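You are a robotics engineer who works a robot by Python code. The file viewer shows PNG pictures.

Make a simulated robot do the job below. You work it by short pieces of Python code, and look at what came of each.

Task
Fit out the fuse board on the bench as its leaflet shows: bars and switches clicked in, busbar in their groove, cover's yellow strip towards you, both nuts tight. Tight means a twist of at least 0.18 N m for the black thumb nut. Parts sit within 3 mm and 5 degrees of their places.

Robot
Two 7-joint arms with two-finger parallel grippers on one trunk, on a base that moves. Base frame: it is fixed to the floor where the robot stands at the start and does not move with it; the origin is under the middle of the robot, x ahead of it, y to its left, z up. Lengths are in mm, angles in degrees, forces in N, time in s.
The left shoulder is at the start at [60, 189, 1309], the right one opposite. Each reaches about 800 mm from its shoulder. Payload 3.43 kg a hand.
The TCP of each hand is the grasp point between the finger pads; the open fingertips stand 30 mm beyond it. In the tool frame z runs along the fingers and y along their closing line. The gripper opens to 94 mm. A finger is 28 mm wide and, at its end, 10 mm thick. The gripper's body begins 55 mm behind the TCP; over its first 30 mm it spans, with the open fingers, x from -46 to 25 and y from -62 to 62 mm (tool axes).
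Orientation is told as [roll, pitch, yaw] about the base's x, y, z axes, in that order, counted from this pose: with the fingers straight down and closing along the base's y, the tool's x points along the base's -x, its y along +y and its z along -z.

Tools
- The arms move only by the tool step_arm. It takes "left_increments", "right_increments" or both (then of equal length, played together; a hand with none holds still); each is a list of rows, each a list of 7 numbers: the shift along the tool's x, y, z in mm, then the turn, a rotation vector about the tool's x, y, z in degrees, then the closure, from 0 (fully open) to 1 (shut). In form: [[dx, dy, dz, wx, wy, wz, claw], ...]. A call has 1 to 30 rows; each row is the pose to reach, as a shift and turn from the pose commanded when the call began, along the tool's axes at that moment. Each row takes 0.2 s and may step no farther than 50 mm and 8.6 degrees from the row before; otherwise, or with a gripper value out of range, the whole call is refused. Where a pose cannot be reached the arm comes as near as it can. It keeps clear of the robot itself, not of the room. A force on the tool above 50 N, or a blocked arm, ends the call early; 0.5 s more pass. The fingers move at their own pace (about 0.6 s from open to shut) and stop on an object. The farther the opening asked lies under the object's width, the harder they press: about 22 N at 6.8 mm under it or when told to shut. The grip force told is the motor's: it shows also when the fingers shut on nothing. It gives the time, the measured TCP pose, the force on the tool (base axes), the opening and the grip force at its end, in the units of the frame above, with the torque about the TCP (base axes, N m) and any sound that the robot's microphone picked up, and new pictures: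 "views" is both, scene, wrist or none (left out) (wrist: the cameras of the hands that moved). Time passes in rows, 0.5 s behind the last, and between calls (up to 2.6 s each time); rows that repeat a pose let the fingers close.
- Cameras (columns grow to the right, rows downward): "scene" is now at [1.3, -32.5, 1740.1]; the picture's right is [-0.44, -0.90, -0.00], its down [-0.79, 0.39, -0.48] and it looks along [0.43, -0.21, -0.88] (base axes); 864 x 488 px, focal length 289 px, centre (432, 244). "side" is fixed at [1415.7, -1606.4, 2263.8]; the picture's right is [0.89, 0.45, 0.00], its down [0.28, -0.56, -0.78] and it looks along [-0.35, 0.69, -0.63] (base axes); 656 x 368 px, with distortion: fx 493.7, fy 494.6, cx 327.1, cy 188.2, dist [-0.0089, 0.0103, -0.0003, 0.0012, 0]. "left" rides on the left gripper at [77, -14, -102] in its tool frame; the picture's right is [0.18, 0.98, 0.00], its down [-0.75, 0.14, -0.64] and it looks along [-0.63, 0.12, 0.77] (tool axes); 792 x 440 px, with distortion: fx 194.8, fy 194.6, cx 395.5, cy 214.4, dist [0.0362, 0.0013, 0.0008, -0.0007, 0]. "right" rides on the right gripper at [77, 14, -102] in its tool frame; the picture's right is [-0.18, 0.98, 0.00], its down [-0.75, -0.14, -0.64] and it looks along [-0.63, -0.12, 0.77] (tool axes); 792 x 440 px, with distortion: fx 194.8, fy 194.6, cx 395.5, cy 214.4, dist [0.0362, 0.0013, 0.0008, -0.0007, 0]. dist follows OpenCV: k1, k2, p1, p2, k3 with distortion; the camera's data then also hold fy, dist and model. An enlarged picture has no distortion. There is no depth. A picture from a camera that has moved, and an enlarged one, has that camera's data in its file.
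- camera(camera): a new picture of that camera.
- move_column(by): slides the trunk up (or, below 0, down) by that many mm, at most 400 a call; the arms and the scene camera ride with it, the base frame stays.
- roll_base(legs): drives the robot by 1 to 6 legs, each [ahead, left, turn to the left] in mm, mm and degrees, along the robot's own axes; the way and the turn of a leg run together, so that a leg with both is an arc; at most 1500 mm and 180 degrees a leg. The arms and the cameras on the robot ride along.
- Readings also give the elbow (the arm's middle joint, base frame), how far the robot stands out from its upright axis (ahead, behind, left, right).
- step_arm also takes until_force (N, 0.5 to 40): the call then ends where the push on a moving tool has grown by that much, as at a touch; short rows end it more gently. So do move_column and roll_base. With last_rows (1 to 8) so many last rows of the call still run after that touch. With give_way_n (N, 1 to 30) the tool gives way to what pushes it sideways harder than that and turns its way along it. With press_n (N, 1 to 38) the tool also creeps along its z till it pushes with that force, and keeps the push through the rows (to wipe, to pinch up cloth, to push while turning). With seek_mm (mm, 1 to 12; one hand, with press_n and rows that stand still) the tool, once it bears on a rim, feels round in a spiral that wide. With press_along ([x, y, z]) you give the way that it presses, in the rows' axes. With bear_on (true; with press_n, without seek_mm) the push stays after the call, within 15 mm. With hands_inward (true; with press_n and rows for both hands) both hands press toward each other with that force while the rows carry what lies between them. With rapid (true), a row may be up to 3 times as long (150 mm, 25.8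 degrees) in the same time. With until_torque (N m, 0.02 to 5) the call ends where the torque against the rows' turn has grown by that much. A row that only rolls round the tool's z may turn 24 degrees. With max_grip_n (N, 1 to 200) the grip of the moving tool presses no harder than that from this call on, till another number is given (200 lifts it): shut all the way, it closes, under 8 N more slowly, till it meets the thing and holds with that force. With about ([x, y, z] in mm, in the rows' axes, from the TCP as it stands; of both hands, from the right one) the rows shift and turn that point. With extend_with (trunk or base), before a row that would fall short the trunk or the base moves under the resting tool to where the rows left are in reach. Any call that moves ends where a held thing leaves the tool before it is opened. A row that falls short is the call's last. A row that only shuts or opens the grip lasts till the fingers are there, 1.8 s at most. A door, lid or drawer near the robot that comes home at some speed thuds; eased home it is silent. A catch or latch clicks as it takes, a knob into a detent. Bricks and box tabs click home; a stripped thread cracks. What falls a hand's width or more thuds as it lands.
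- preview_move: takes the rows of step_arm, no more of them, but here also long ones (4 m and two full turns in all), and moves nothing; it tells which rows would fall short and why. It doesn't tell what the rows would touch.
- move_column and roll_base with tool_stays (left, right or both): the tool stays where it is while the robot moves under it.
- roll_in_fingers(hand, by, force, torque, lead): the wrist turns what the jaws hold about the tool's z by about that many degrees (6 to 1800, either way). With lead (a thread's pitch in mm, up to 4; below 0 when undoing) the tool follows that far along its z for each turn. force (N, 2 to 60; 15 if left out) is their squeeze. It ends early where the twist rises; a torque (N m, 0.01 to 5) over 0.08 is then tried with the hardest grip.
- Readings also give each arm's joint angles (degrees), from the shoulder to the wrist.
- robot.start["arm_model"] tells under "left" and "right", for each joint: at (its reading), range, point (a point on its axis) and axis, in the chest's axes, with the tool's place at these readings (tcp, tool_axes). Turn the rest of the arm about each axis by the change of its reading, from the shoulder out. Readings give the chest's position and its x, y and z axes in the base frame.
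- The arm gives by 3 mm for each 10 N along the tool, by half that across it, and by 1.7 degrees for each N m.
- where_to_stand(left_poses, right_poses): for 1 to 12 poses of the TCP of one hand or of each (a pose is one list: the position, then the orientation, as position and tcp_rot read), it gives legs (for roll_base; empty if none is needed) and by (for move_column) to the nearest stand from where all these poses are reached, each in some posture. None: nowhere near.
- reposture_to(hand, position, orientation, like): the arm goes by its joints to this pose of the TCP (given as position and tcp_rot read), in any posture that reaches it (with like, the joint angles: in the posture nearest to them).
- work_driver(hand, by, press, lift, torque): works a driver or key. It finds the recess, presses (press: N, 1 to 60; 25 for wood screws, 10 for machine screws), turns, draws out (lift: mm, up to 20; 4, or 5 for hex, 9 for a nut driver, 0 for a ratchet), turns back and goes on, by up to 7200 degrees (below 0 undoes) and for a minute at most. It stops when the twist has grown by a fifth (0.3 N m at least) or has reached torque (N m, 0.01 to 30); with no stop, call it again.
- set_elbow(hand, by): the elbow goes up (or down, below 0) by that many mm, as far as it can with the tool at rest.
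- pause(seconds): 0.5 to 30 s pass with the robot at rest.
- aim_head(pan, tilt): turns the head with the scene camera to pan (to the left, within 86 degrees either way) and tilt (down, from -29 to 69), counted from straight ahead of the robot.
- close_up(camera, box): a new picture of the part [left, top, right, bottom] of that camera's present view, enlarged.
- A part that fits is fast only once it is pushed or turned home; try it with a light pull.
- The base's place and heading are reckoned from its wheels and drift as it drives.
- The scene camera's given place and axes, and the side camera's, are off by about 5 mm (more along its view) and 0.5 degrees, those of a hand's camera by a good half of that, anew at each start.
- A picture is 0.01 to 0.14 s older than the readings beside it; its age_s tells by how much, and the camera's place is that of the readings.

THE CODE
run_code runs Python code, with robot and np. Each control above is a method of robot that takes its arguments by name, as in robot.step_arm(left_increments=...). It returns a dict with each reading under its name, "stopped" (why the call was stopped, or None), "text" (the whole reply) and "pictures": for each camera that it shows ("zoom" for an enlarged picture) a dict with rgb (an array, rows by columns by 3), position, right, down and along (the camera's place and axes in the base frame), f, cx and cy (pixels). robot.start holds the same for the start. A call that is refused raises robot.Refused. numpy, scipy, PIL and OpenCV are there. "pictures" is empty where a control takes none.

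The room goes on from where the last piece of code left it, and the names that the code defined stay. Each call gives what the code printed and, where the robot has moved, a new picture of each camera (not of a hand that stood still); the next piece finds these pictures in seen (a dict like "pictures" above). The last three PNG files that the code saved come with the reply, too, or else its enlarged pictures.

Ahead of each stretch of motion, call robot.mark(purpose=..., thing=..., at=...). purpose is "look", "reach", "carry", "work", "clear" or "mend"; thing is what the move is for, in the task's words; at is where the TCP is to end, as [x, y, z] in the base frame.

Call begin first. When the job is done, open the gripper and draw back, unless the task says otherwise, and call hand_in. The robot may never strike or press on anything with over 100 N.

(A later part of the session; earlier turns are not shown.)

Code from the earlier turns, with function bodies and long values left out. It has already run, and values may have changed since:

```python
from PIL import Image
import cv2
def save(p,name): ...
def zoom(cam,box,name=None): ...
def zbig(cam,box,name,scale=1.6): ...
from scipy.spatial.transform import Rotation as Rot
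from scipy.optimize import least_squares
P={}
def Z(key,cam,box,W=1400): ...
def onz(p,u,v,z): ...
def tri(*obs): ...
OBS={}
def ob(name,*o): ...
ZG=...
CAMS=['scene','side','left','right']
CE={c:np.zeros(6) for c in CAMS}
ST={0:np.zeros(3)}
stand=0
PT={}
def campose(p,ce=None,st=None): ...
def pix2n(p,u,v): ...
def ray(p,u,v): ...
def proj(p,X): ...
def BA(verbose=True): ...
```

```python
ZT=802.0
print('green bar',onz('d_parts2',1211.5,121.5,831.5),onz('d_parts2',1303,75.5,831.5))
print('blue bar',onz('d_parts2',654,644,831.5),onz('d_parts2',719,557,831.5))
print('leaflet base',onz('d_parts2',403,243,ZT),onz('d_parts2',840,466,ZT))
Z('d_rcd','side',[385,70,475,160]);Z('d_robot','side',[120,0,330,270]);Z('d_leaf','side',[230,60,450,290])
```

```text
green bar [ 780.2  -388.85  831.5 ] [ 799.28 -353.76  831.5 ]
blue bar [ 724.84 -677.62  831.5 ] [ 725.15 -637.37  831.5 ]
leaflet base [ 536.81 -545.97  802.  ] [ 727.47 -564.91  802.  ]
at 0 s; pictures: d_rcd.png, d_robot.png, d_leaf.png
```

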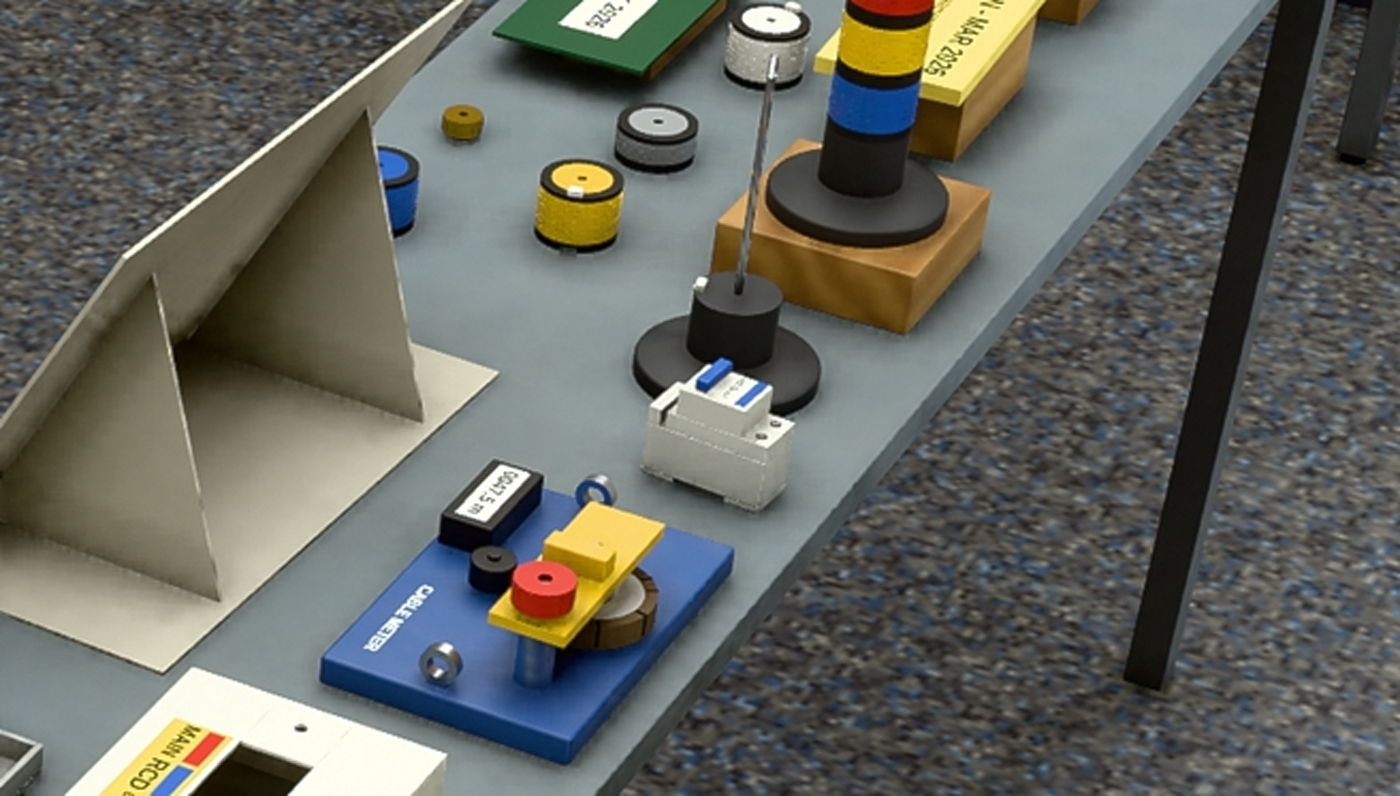

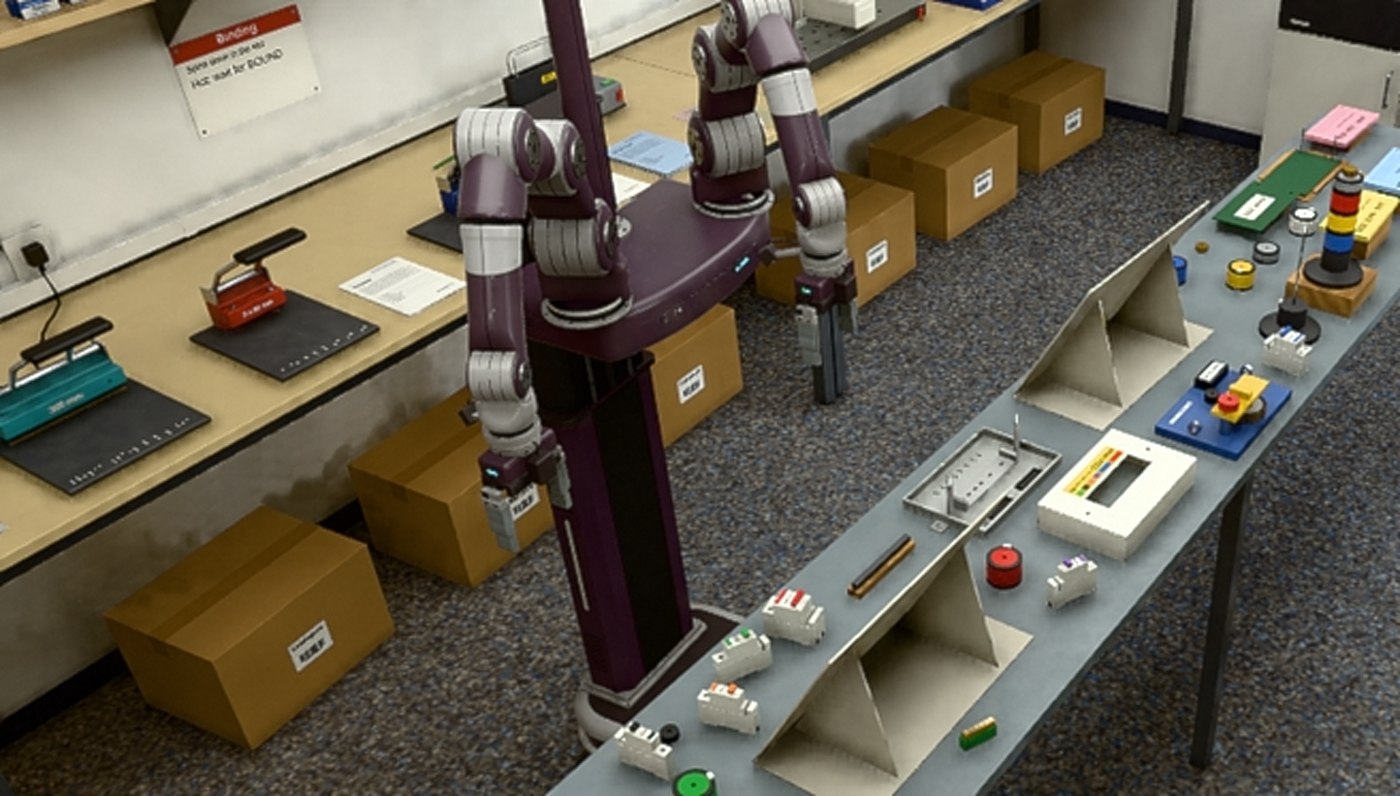

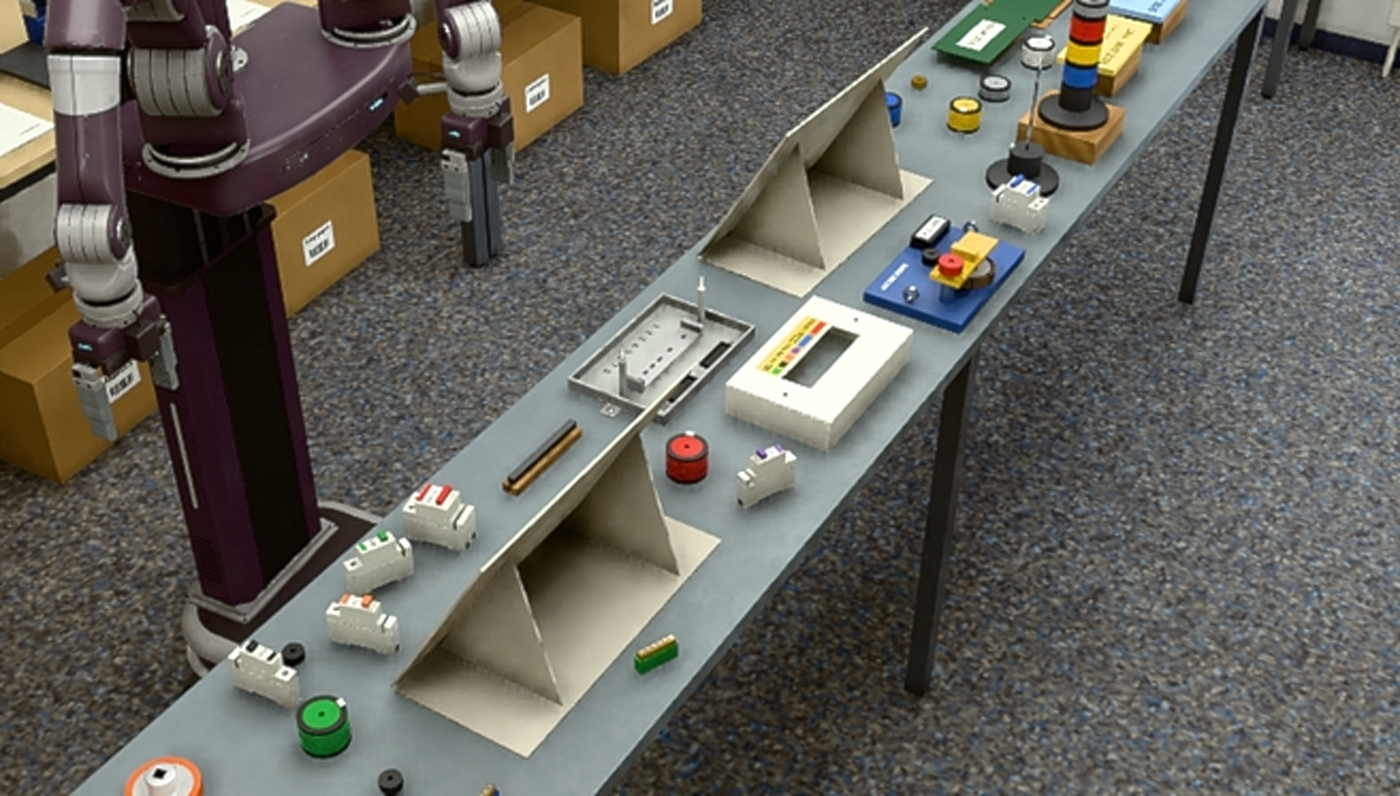

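```python
for c in CAMS:
    p=dict(robot.start['pictures'][c]);p.update(cam=c,s=1,stand=0);P['0'+c]=p
print('leaf top R',tri(('0scene',480,120),('d_leaf',482,569)))
print('leaf top L',tri(('0scene',359.5,150),('d_leaf',673,385)))
print('leaf bot L',onz('0scene',384,230,ZT),'back L',onz('d_leaf',720,541,ZT))
print('leaf2 base',onz('d_leaf',698,259,ZT),onz('d_leaf',800,297,ZT),onz('d_leaf',934,181,ZT))
print('leaf2 top',onz('d_leaf',787,134,1060),onz('d_leaf',925,28,1060))
print('table front',onz('s_board',665,790,ZT),onz('s_board',1400,540,ZT),onz('s_parts',650,790,ZT),onz('0right',219,184,ZT))
print('table back',onz('d_parts2',878,795,ZT),onz('d_rcd',595,795,ZT))
print('legs',onz('d_leaf',916,692,0),onz('d_leaf',1186,302,0),onz('0scene',310,362,0),onz('0left',478,115,0),onz('0right',602,85,0),onz('0right',327,114,0),onz('0left',672,177,0))
print('rcd screws',onz('d_rcd',762,436,851.3),onz('d_rcd',775.5,424,851.3),'stripe',onz('d_rcd',753,394.5,871.2))
print('spindle',onz('d_rcd',728,362,812));
for z in (950,1000,1050,1100): print(z,onz('d_rcd',773,58,z))
print('meter',[onz('d_rcd',*q,ZT) for q in ((321,680),(568,764),(733,570))])
print('purple',onz('d_cover',641.5,553.5,871.2),onz('d_cover',524,648,851.3))
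for z in (150,200,250,300): print('col foot',z,onz('d_robot',631,688,z),onz('d_robot',690,628,z))
for z in (950,1000,1050,1100): print('col top',z,onz('d_robot',588,417,z),onz('d_robot',653,360,z))
```

```text
leaf top R (array([ 685.03, -561.13, 1066.82]), [2.4, 2.4])
leaf top L (array([ 721.53, -157.8 , 1055.07]), [19.3, 19.3])
leaf bot L [ 583.87 -129.66  802.  ] back L [ 767.21 -148.38  802.  ]
leaf2 base [461.27 423.99 802.  ] [644.19 398.73 802.  ] [709.87 812.59 802.  ]
leaf2 top [ 602.48  415.71 1060.  ] [ 662.48  826.59 1060.  ]
table front [411.09 192.73 802.  ] [389.05 -19.15 802.  ] [ 355.36 -375.28  802.  ] [ 292.47 -944.81  802.  ]
table back [ 807.21 -678.07  802.  ] [915.55 393.98 802.  ]
legs [890.75 449.14   0.  ] [1031.65 1882.17    0.  ] [466.63 480.99   0.  ] [473.5  502.56   0.  ] [477.05 492.31   0.  ] [ 329.49 -923.25    0.  ] [ 626.1 1936.5    0. ]
rcd screws [903.09 731.31 851.3 ] [906.35 748.73 851.3 ] stripe [890.96 743.04 871.2 ]
spindle [842.05 875.14 812.  ]
950 [ 805.48 1028.86  950.  ]
1000 [ 828.71  928.54 1000.  ]
1050 [ 851.93  828.23 1050.  ]
1100 [ 875.15  727.91 1100.  ]
meter [array([734.43, 431.82, 802.  ]), array([891.97, 415.94, 802.  ]), array([915.48, 654.3 , 802.  ])]
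purple [791.03 -25.49 871.2 ] [765.23 -73.19 851.3 ]
col foot 150 [-198.62   -9.57  150.  ] [-198.01  197.28  150.  ]
col foot 200 [-160.44  -47.36  200.  ] [-159.85  154.59  200.  ]
col foot 250 [-122.25  -85.16  250.  ] [-121.68  111.9   250.  ]
col foot 300 [ -84.07 -122.96  300.  ] [-83.51  69.21 300.  ]
col top 950 [ -33.12 -141.25  950.  ] [-44.48  47.8  950.  ]
col top 1000 [  22.01 -197.04 1000.  ] [  11.08  -15.18 1000.  ]
col top 1050 [  77.14 -252.84 1050.  ] [  66.65  -78.17 1050.  ]
col top 1100 [ 132.27 -308.63 1100.  ] [ 122.21 -141.16 1100.  ]
at 0 s; pictures: none, as the robot has not moved
```

```python
Z('l_base','left',[330,0,600,150]);Z('r_base','right',[440,0,700,140]);Z('d_hand','side',[235,55,315,145])
```

```text
at 0 s; pictures: l_base.png, r_base.png, d_hand.png
```

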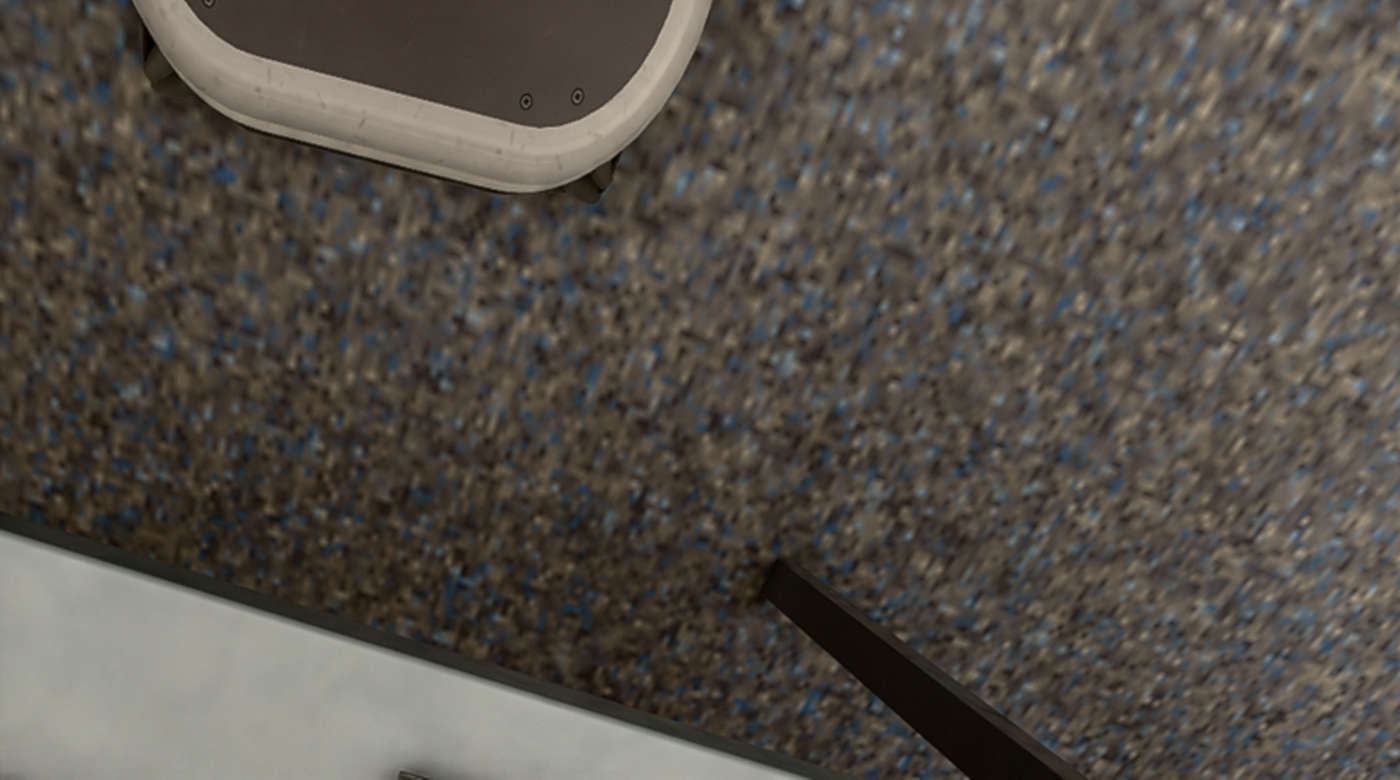

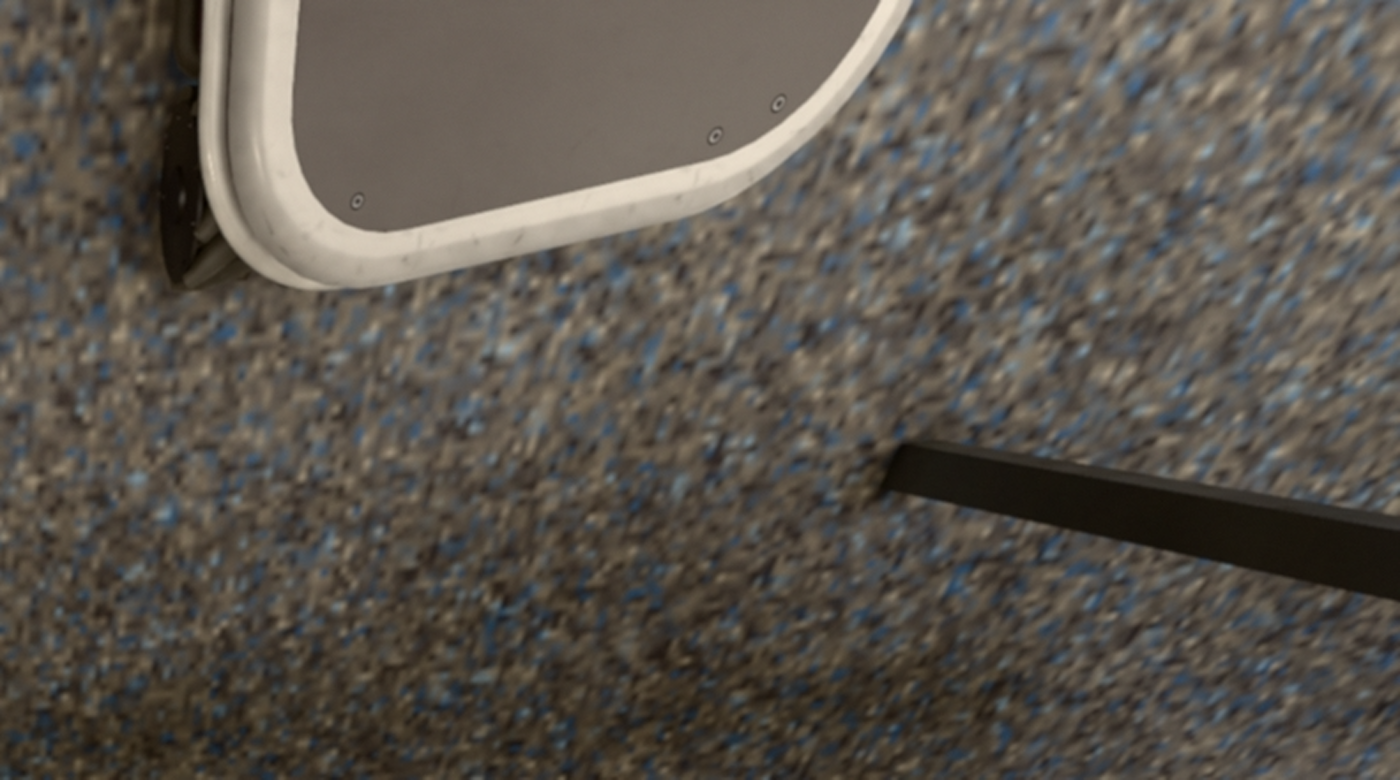

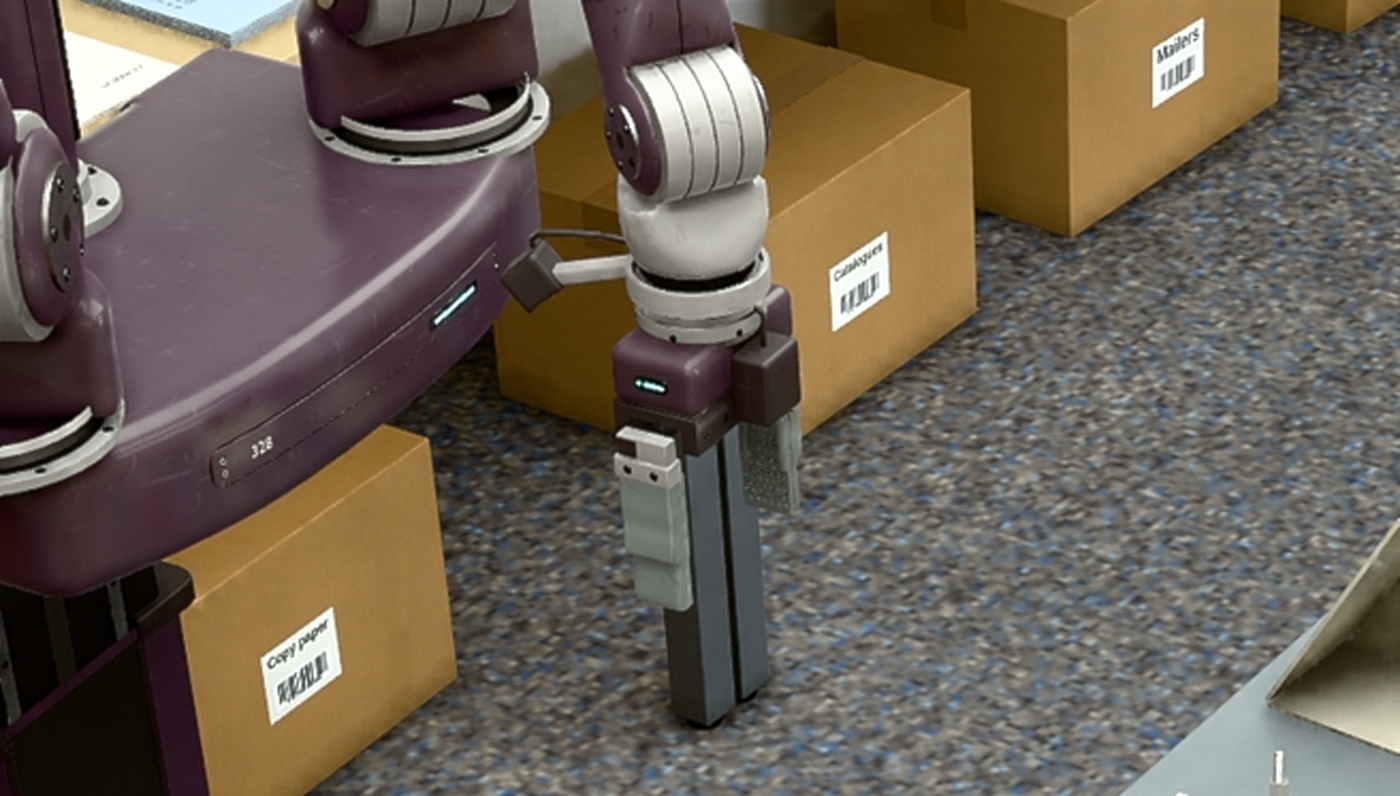

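```python
print(tri(('l_base',526,101),('r_base',715,135)),tri(('l_base',577,96),('r_base',778,103)))
for q in ((135,0),(180,80),(250,126),(400,163),(520,192),(600,165),(670,90),(712,0)): print(onz('l_base',*q,170))
print('wheel',onz('l_base',148,80,70),onz('l_base',600,200,70))
print('leg',onz('l_base',779,559,0),onz('l_base',762,596,0),onz('r_base',905,444,0),onz('r_base',880,490,0))
Z('l_fing','left',[215,130,555,280]);Z('r_fing','right',[240,130,580,280]);Z('s_bus','scene',[362,232,418,266])
```

```text
Traceback (most recent call last):
  File "code14", line 2, in <module>
    print(tri(('l_base',526,101),('r_base',715,135)),tri(('l_base',577,96),('r_base',778,103)))
          ~~~^^^^^^^^^^^^^^^^^^^^^^^^^^^^^^^^^^^^^^^
  File "code6", line 31, in tri
    o,d=ray(p,u,v);M=np.eye(3)-np.outer(d,d);A+=M;b+=M@o;R.append((o,M))
        ~~~^^^^^^^
  File "code10", line 69, in ray
    o,R=campose(p); return o,R@pix2n(p,u,v)
        ~~~~~~~^^^
  File "code10", line 54, in campose
    s=ST[p['stand']] if st is None else st
         ~^^^^^^^^^
KeyError: 'stand'
at 0 s; pictures: none, as the robot has not moved
```

```python
for p in P.values(): p.setdefault('stand',0)
last={k:v for k,v in robot.start.items() if k not in('pictures','text','arm_model')}
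for p in P.values(): p['reading']=last
def Z(key,cam,box,W=1400,show=True):
    r=robot.close_up(camera=cam,box=[int(round(b)) for b in box])
    p=dict(r['pictures']['zoom'])
    s=W/p['rgb'].shape[1]
    p.update(s=s,cam=cam,stand=stand,reading=dict(last))
    im=cv2.resize(p['rgb'],None,fx=s,fy=s,interpolation=cv2.INTER_CUBIC)
    p['big']=im
    if show: Image.fromarray(im).save(key+'.png')
    P[key]=p
    return p
print(tri(('l_base',526,101),('r_base',715,135)),tri(('l_base',577,96),('r_base',778,103)))
for q in ((135,0),(180,80),(250,126),(400,163),(520,192),(600,165),(670,90),(712,0)): print(onz('l_base',*q,170))
print('wheel',onz('l_base',148,80,70),onz('l_base',600,200,70))
print('leg',onz('l_base',779,559,0),onz('l_base',762,596,0),onz('r_base',905,444,0),onz('r_base',880,490,0))
Z('l_fing','left',[215,130,555,280]);Z('r_fing','right',[240,130,580,280]);Z('s_bus','scene',[362,232,418,266]);
```

```text
(array([184.62,  92.47, 248.  ]), [0.1, 0.1]) (array([176.  , 125.84, 248.39]), [0.2, 0.2])
[ 178.16 -185.32  170.  ]
[ 212.8  -150.84  170.  ]
[227.86 -97.54 170.  ]
[227.47  16.78 170.  ]
[226.82 110.92 170.  ]
[200.93 166.14 170.  ]
[152.59 202.89 170.  ]
[104.06 214.78 170.  ]
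wheel [ 211.75 -188.99   70.  ] [215.01 190.27  70.  ]
leg [454.   488.62   0.  ] [491.73 486.62   0.  ] [455.69 490.77   0.  ] [491.4  484.29   0.  ]
at 0 s; pictures: l_fing.png, r_fing.png, s_bus.png
```

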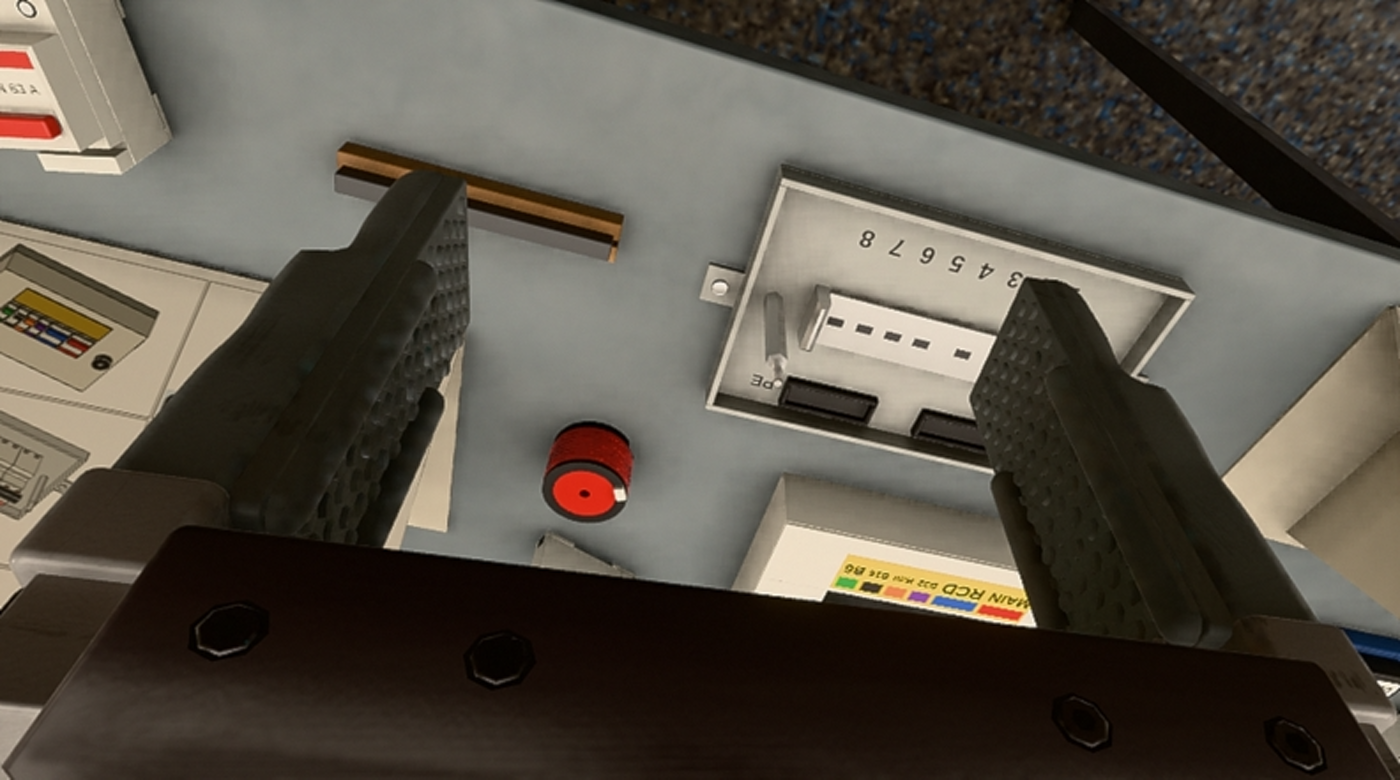

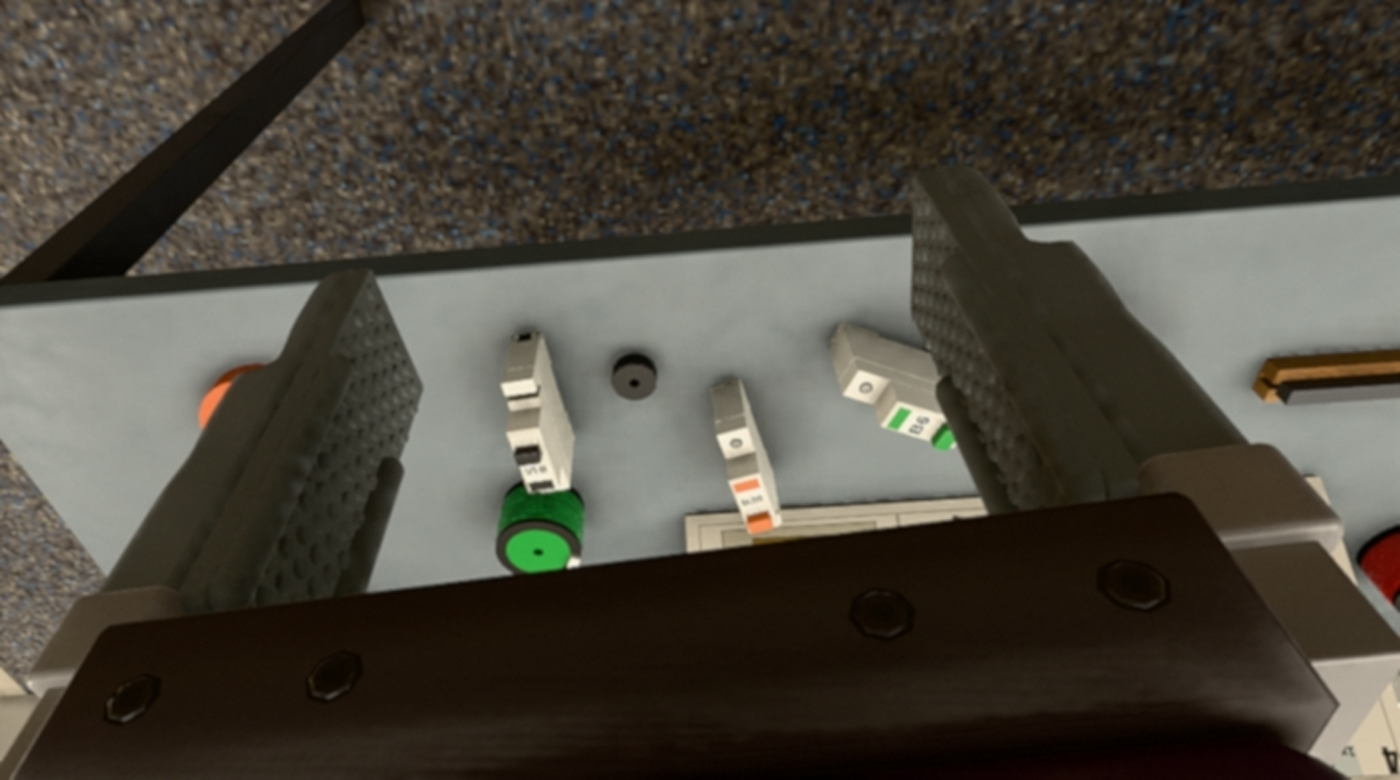

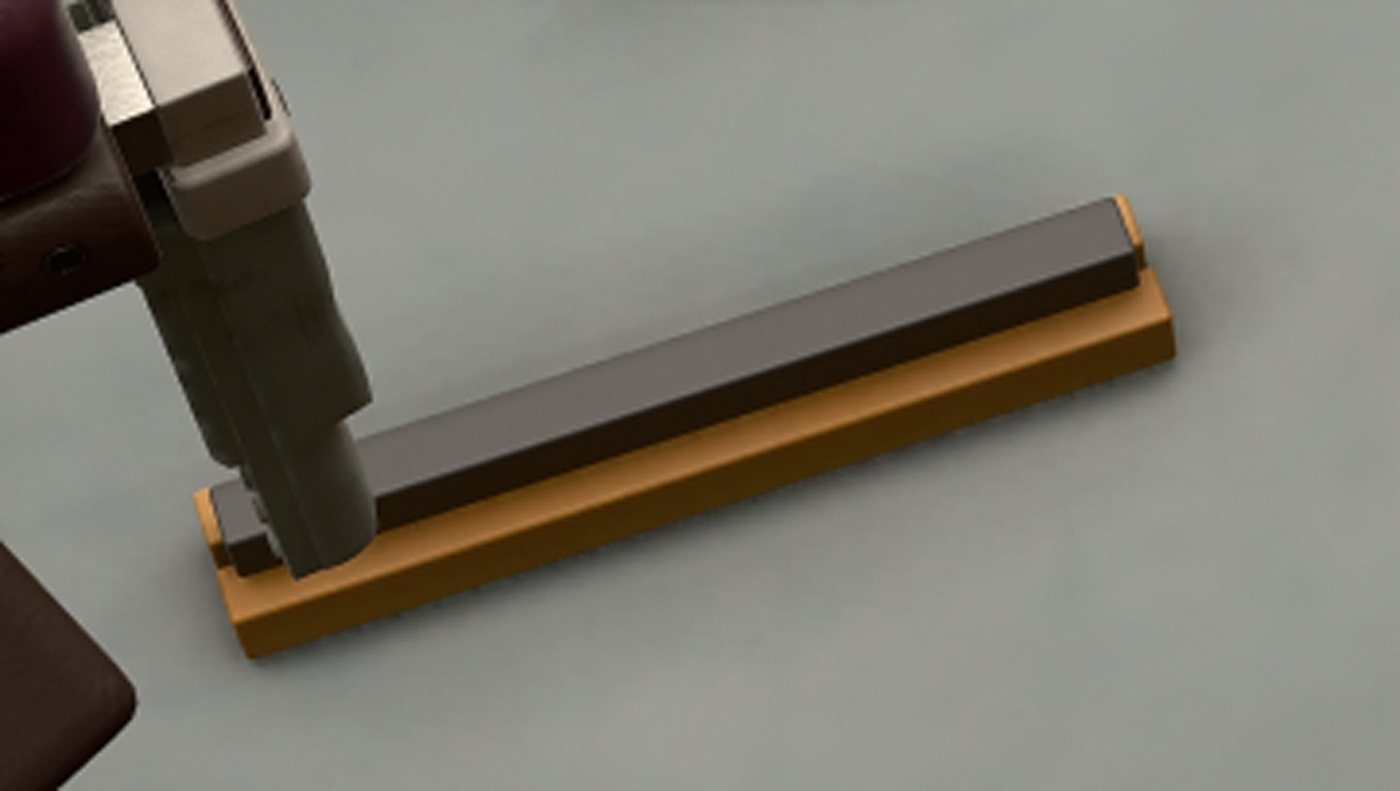

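```python
def Rz(a): return Rot.from_euler('z',a,degrees=True).as_matrix()
R0=np.diag([-1.,1,-1])
def Rtool(rpy): return Rot.from_euler('xyz',rpy,degrees=True).as_matrix()@R0
def crop(key,box,name,W=1400,grid=True):
    p=P[key];x0,y0,x1,y1=box;k=W/(x1-x0)
    src=p.get('big',p['rgb'])
    M=np.array([[k,0,-x0*k],[0,k,-y0*k]],float)
    im=cv2.warpAffine(src,M,(W,int((y1-y0)*k)),flags=cv2.INTER_CUBIC)
    q=dict(p);s=p.get('s',1)
    q.update(big=im,s=1,f=p['f']*s*k,cx=(((p['cx']+.5)*s-.5)-x0)*k,cy=(((p['cy']+.5)*s-.5)-y0)*k)
    if 'fy' in p:q['fy']=p['fy']*s*k
    P[name]=q;Image.fromarray(im).save(name+'.png')
# green switch, its side face
a=onz('s_parts',776,504,851.3);b=onz('s_parts',489,486,851.3);c=onz('s_parts',776,452,851.3)
ex=(a-b)/np.linalg.norm(a-b);ey=np.cross([0,0,1],ex);mid=(a+b)/2
print(np.linalg.norm(a-b),(c-a)@ey,np.degrees(np.arctan2(ex[1],ex[0])))
def onplane(p,u,v,pt,n):
    o,d=ray(p,u,v);return o+d*((pt-o)@n)/(d@n)
for nm,q in dict(noseF=(560,456),noseB=(722,466),noseFb=(555,489),noseBb=(715,499),grooveF=(520,487),grooveB=(534,488),groovebot=(524,503),footF=(476,569),footFi=(554,572),footBi=(676,580),footB=(754,584),togF=(594,446),togB=(625,447)).items():
    X=onplane('s_parts',*q,a,ey);print(nm,round((X-mid)@ex,1),round(X[2]-ZT,1))
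print('screw',(PT['gr_scr']-mid)@ex,(PT['gr_scr']-mid)@ey,'stripe',(PT['gr_str']-mid)@ex)
# fingers in the tool frame
for h,k,pts in (('left','l_fing',[((466,180),-47),((470,322),-47),((1028,279),47),((970,399),47)]),('right','r_fing',[((371,271),-46.8),((423,388),-46.8),((914,178),46.8),((911,318),46.8)])):
    t=np.array(last[h+'_position']);R=Rtool(last[h+'_tcp_rot'])
    for q,y in pts: print(h,(onplane(k,*q,t+R[:,1]*y,R[:,1])-t)@R)
Z('d_bus','side',[270,175,320,208]);Z('s_sock','scene',[280,250,312,270]);Z('s_green','scene',[452,217,488,240]);
```

```text
81.70867059042928 17.47012471976726 -120.39934088829689
noseF -22.5 67.7
noseB 22.9 67.7
noseFb -22.1 49.9
noseBb 23.4 49.9
grooveF -32.1 49.8
grooveB -28.1 49.7
groovebot -30.1 41.2
footF -40.7 2.1
footFi -17.6 3.2
footBi 18.5 3.1
footB 41.4 3.6
togF -13.7 74.0
togB -5.1 74.5
screw 32.18110414837758 9.129756484874404 stripe 17.173547323976635
left [ 18.78 -47.    22.9 ]
left [ -7.63 -47.    22.79]
left [17.44 47.   25.04]
left [-9.82 47.   25.92]
right [ 16.02 -46.8   25.93]
right [-10.36 -46.8   25.66]
right [17.9  46.8  21.04]
right [-8.53 46.8  20.87]
at 0 s; pictures: d_bus.png, s_sock.png, s_green.png
```

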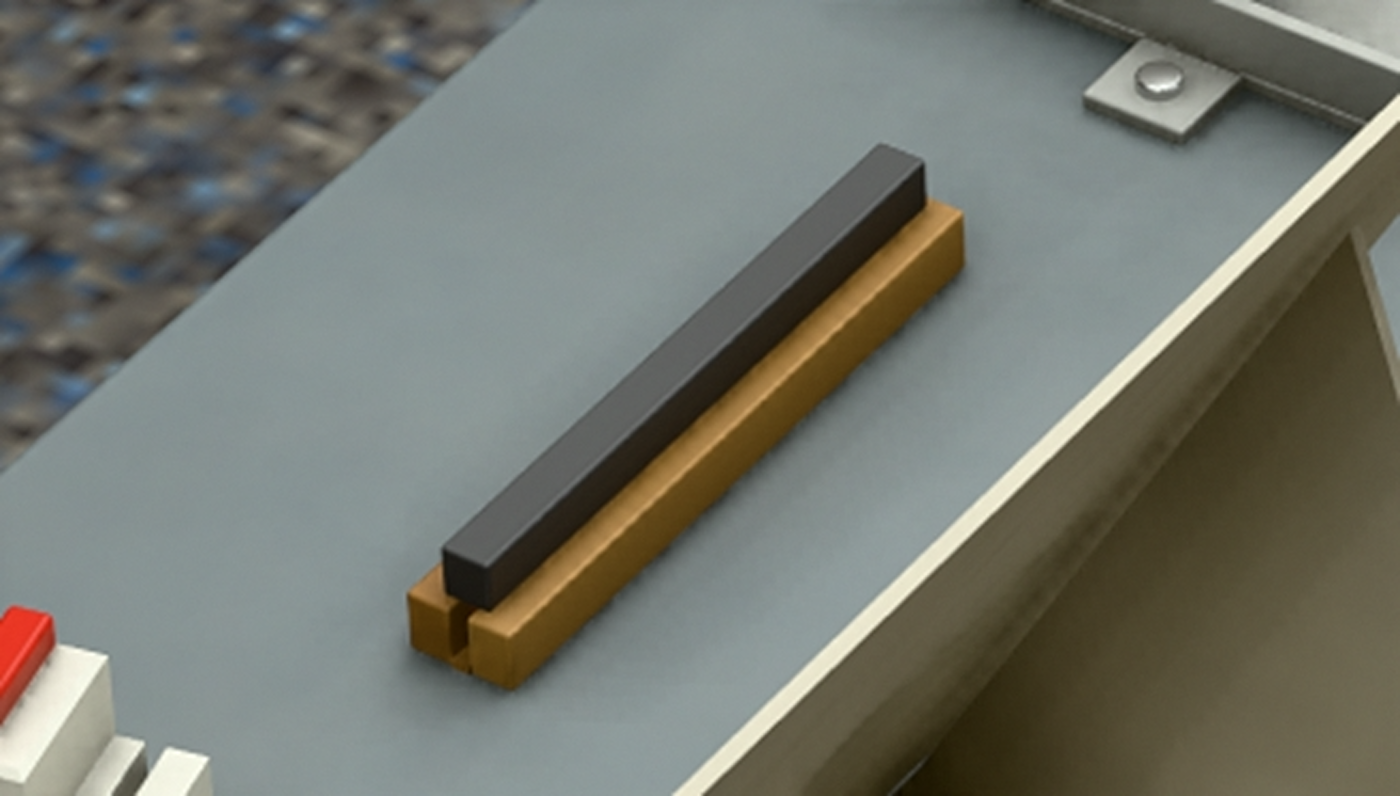

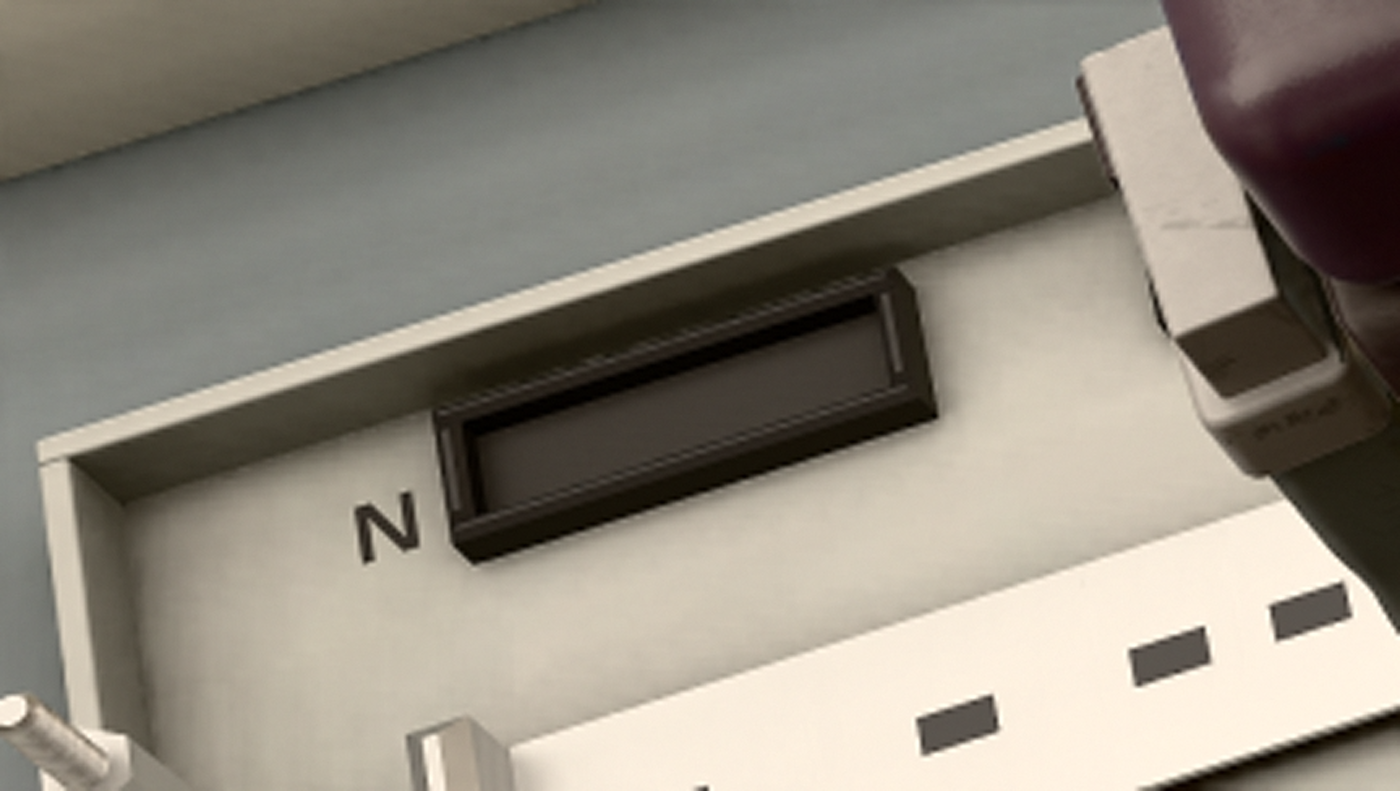

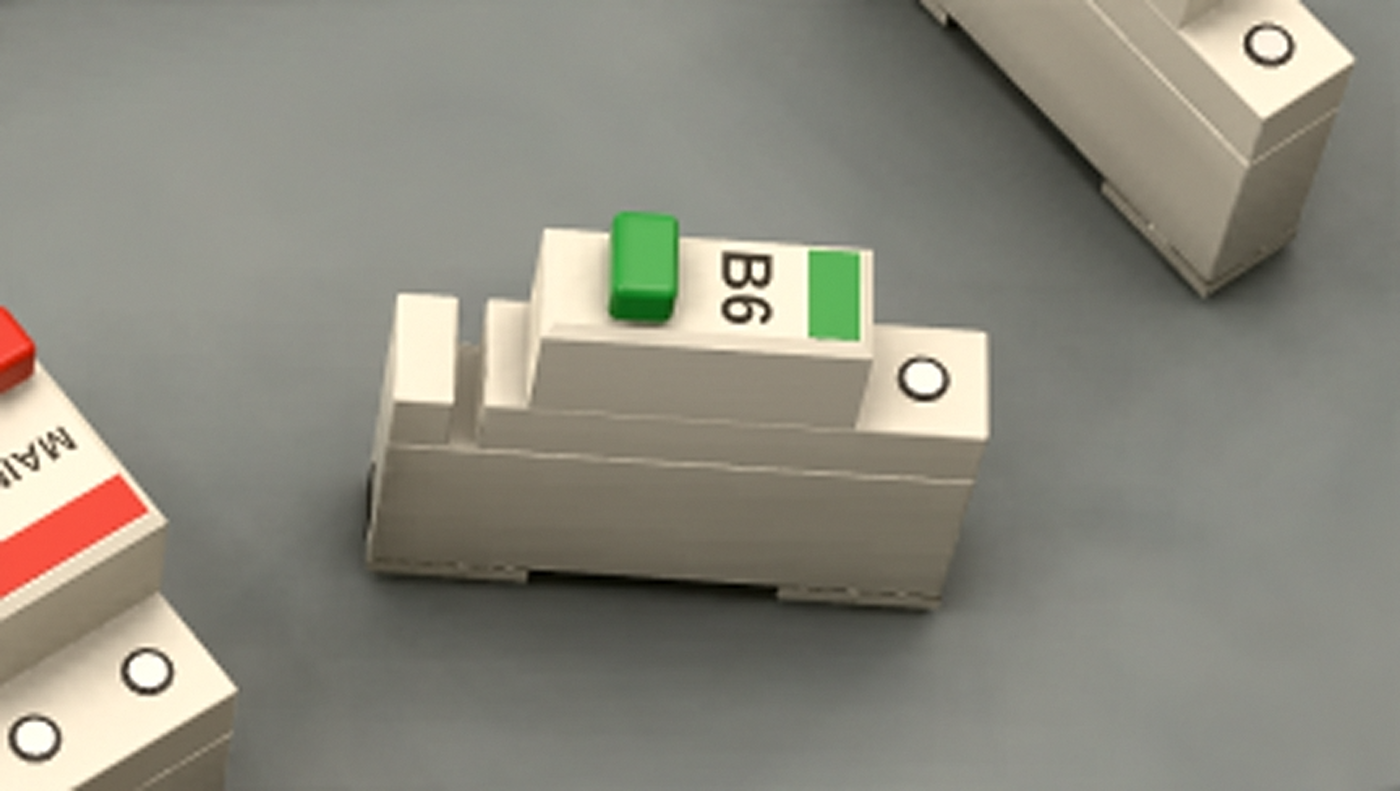

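```python
def boardframe():
    global BC,BA_yaw,BU,BV
    c=np.mean([PT[k] for k in ZG['rim']],0)
    v=(PT['rimFL']-PT['rimFR']+PT['rimBL']-PT['rimBR']+PT['postL']-PT['postR']+2*(PT['m1']-PT['m5']));v[2]=0;v/=np.linalg.norm(v)
    BV=v;BU=np.array([v[1],-v[0],0]);BC=np.array([c[0],c[1],0]);BA_yaw=np.degrees(np.arctan2(BU[1],BU[0]))
    print('board',BC,BA_yaw)
boardframe()
def toB(X): X=np.asarray(X)-BC;return np.array([X@BU,X@BV,X[2]])
def frB(u,v,z): return BC+BU*u+BV*v+np.array([0,0,z])
for n in ['rimFL','rimFR','rimBL','rimBR','m1','m2','m3','m4','m5','postL','postR']: print(n,toB(PT[n]))
print('N sock foot',toB(onz('s_sock',477,565,806.2)),toB(onz('s_sock',938,418,806.2)),toB(onz('l_board',672,626,806.2)))
print('PE sock foot',toB(onz('l_board',359,551,806.2)),toB(onz('l_board',564,601,806.2)))
for z in (811,812,813,814): print(z,'ridge',[toB(onz('s_sock',*q,z))[:2] for q in ((455,528),(919,382),(438,415),(893,273))])
print('rail',toB(onz('s_board',415,494,813.36)),toB(onz('s_board',398,389,813.36)),toB(onz('l_board',460,361,813.36)),toB(onz('l_board',424,477,813.36)))
print('stopL',toB(tri(('s_board',374,479),('d_board',789,240))[0]),toB(onz('s_board',414,503,806.2)),toB(onz('s_board',389,512,806.2)))
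a,e=tri(('s_bus',1114,197),('d_bus',488,568));b,e2=tri(('s_bus',1136,252),('d_bus',443,549));c,e3=tri(('s_bus',211,487),('d_bus',923,162));d,e4=tri(('s_bus',229,544),('d_bus',881,144))
print('bus',a,b,c,d,e,e2,e3,e4,np.linalg.norm(a-c),np.linalg.norm(a-b))
print('holder',tri(('s_bus',1171,318),('d_bus',408,594)),tri(('s_bus',194,496),('d_bus',962,212)))
print('blue bar',[onz('d_parts2',*q,ZT) for q in ((633,711),(666,724),(753,611))], tri(('d_parts2',630,670),('s_parts2',533,190)), tri(('d_parts2',637,651),('s_parts2',529,165)))
print('green bar',[onz('d_parts2',*q,ZT) for q in ((1186,181),(1207,198),(1329,135))])
print('cover',[onz('d_cover',*q,853.45) for q in ((762,29),(1103,146),(817,469),(462,331),(664.5,368.5),(826,128),(752,349),(655,313))])
```

```text
board [534.65 157.08   0.  ] -5.619768650504886
rimFL [-79.58 124.96 821.13]
rimFR [ -79.77 -124.94  821.15]
rimBL [ 79.57 124.52 821.19]
rimBR [  79.77 -124.53  821.22]
m1 [ -0.22  55.66 813.34]
m2 [ -0.18  18.35 813.36]
m3 [ -0.23  -9.4  813.36]
m4 [ -0.26 -28.16 813.36]
m5 [ -0.28 -46.73 813.36]
postL [ -0.37 104.25 888.76]
postR [  -0.26 -104.18  888.72]
N sock foot [ 49.54  77.23 806.2 ] [ 49.72  15.74 806.2 ] [ 50.21  16.57 806.2 ]
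PE sock foot [ 50.   -78.08 806.2 ] [ 50.43 -16.64 806.2 ]
811 ridge [array([53.2, 77.6]), array([53.16, 15.94]), array([71.06, 77.54]), array([71.03, 16.64])]
812 ridge [array([52.59, 77.26]), array([52.55, 15.66]), array([70.43, 77.19]), array([70.4 , 16.36])]
813 ridge [array([51.98, 76.91]), array([51.94, 15.38]), array([69.8 , 76.85]), array([69.77, 16.07])]
814 ridge [array([51.37, 76.56]), array([51.33, 15.1 ]), array([69.17, 76.5 ]), array([69.14, 15.79])]
rail [-18.07  72.87 813.36] [ 17.03  73.01 813.36] [-18.66 -74.16 813.36] [ 17.2  -71.09 813.36]
stopL [-15.78  79.31 826.43] [-16.97  75.98 806.2 ] [-17.23  83.16 806.2 ]
bus [ 490.16 -187.05  826.99] [ 479.87 -186.11  826.96] [504.25 -44.64 827.14] [494.2  -43.57 827.15] [0.5, 0.5] [0.5, 0.5] [0.2, 0.2] [0.3, 0.3] 143.10617633626674 10.33142795168706
holder (array([ 472.97, -188.27,  815.05]), [0.3, 0.3]) (array([510.77, -41.82, 814.99]), [0.3, 0.3])
blue bar [array([ 718.88, -684.98,  802.  ]), array([ 731.28, -684.62,  802.  ]), array([ 732.87, -631.91,  802.  ])] (array([ 717.88, -683.77,  820.93]), [0.6, 0.6]) (array([ 720.76, -682.16,  830.6 ]), [0.3, 0.3])
green bar [array([ 772.35, -394.13,  802.  ]), array([ 782.9 , -398.12,  802.  ]), array([ 808.37, -350.6 ,  802.  ])]
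cover [array([688.34, 339.29, 853.45]), array([847.25, 323.34, 853.45]), array([822.92,  71.95, 853.45]), array([663.77,  90.31, 853.45]), array([745.24, 103.89, 853.45]), array([740.11, 284.05, 853.45]), array([771.11, 130.96, 853.45]), array([727.46, 135.45, 853.45])]
at 0 s; pictures: none, as the robot has not moved
```

```python
from scipy.spatial.transform import Slerp
from scipy.ndimage import gaussian_filter1d
CL={'left':0.,'right':0.}
def upd(r,hands=('left','right'),quiet=False):
    for k,v in r.items():
        if k not in('pictures','text','arm_model'): last[k]=v
    if not quiet:
        known=('time_s','left_','right_','trunk','robot x','stands','chest','head')
        for l in r['text'].split('\n'):
            if not l.startswith(known): print('  >',l)
        for h in hands:
            print(h,last[h+'_position'],last[h+'_tcp_rot'],'F',last[h+'_force'],'T',last[h+'_torque'],'open',last[h+'_opening'],'grip',last[h+'_gripper_force'],'q',last[h+'_joint angles'])
        print('t',last['time_s'],'stopped',r['stopped'],'base',last['robot x, y, heading'],'chest',last['chest position'])
    return r
def pose(h): return np.array(last[h+'_position'],float),Rtool(last[h+'_tcp_rot'])
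def W2R(X):
    s=ST[stand];return Rz(-s[2])@(np.asarray(X,float)-[s[0],s[1],0])
def R2W(X,st=None):
    s=ST[stand if st is None else st];return Rz(s[2])@np.asarray(X,float)+[s[0],s[1],0]
def Wyaw(a): return a-ST[stand][2]
def claw(op): return float(np.clip(1-op/94.,0,1))
def path(h,wps,v=40,w=7.5,n=None,rnd=25,ramp=2.0):
    """wps: (xyz, yaw or rpy, opening or None) in the reported frame; yaw is taken unwrapped as given"""
    p0,R=pose(h);r0=np.array(last[h+'_tcp_rot'],float)
    K=[np.r_[p0,r0,CL[h]]]
    for X,a,op in wps:
        rpy=K[-1][3:6] if a is None else (np.array([0,0,a],float) if np.isscalar(a) else np.array(a,float))
        K.append(np.r_[X,rpy,K[-1][6] if op is None else claw(op)])
    K=np.array(K)
    def cost(K): 
        d=np.diff(K,axis=0);return np.r_[0,np.cumsum(np.maximum(np.maximum(np.linalg.norm(d[:,:3],axis=1)/v,np.linalg.norm(d[:,3:6],axis=1)/w),1e-6))]
    s=cost(K);t=np.linspace(0,s[-1],600)
    D=np.stack([np.interp(t,s,K[:,i]) for i in range(7)],1)
    if len(K)>2 and rnd>0:
        sg=min(rnd/v/s[-1]*600,140)
        E=np.vstack([2*D[0]-D[:0:-1],D,2*D[-1]-D[-2::-1]]);D=gaussian_filter1d(E,sg,axis=0)[599:1199]
    s=cost(D)
    if n is None: n=max(2,int(np.ceil(s[-1]+ramp)))
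    k=np.arange(n)+.5;vel=np.minimum(1,np.minimum(k,n-k)/ramp);tt=np.cumsum(vel)/vel.sum()*s[-1]
    return np.stack([np.interp(tt,s,D[:,i]) for i in range(7)],1)
def rows(h,Q):
    p0,R=pose(h)
    return [[*map(float,(q[:3]-p0)@R),*map(float,Rot.from_matrix(R.T@Rtool(q[3:6])).as_rotvec(degrees=True)),float(np.clip(q[6],0,1))] for q in Q]
def run(Qs,**kw):
    n=len(next(iter(Qs.values())));parts=int(np.ceil(n/30));idx=np.array_split(np.arange(n),parts)
    for ii in idx:
        r=robot.step_arm(**{h+'_increments':rows(h,Q[ii]) for h,Q in Qs.items()},**kw)
        for h,Q in Qs.items(): CL[h]=float(np.clip(Q[ii[-1],6],0,1))
        upd(r,tuple(Qs))
        if r['stopped']: break
    return r
def go(h,wps,v=42,w=7.8,n=None,rnd=25,**kw): return run({h:path(h,wps,v,w,n,rnd)},**kw)
def go2(L,Rr,v=42,w=7.8,rnd=25,**kw):
    n=max(len(path('left',L,v,w,rnd=rnd)),len(path('right',Rr,v,w,rnd=rnd)))
    return run({'left':path('left',L,v,w,n,rnd),'right':path('right',Rr,v,w,n,rnd)},**kw)
def grip(h,op,**kw):
    hs=(h,) if isinstance(h,str) else h
    for x in hs: CL[x]=claw(op)
    return upd(robot.step_arm(**{x+'_increments':[[0,0,0,0,0,0,claw(op)]] for x in hs},**kw),hs)
def full(cam):
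    p=dict(robot.camera(camera=cam)['pictures'][cam]);p.update(cam=cam,s=1,stand=stand,reading=dict(last));return p
def ZA(key,cam,X,size,show=True):
    """enlarge round world point X, size mm wide"""
    p=full(cam);u,v=proj(p,X);o,R=campose(p);d=(np.asarray(X)-o)@R[:,2]
    H,W=p['rgb'].shape[:2];hw=min(size/2*p['f']/d,W/2-1);hh=hw*H/W
    u=np.clip(u,hw,W-hw);v=np.clip(v,hh,H-hh)
    return Z(key,cam,[u-hw,v-hh,u+hw,v+hh],show=show)
ZA('a','side',[700,-360,1066],500);ZA('b','scene',[700,-360,1066],500);
print(robot.where_to_stand(left_poses=[[790,-371,841,0,0,-28.5],[835,-378,1134,0,0,-28.5]],right_poses=[[725,-657,841,0,0,0]])['text'])
```

```text
legs: [[375.0, -375.0, 0.0]]
by: 0.0
at 0 s; pictures: scene, side, a.png, b.png
```

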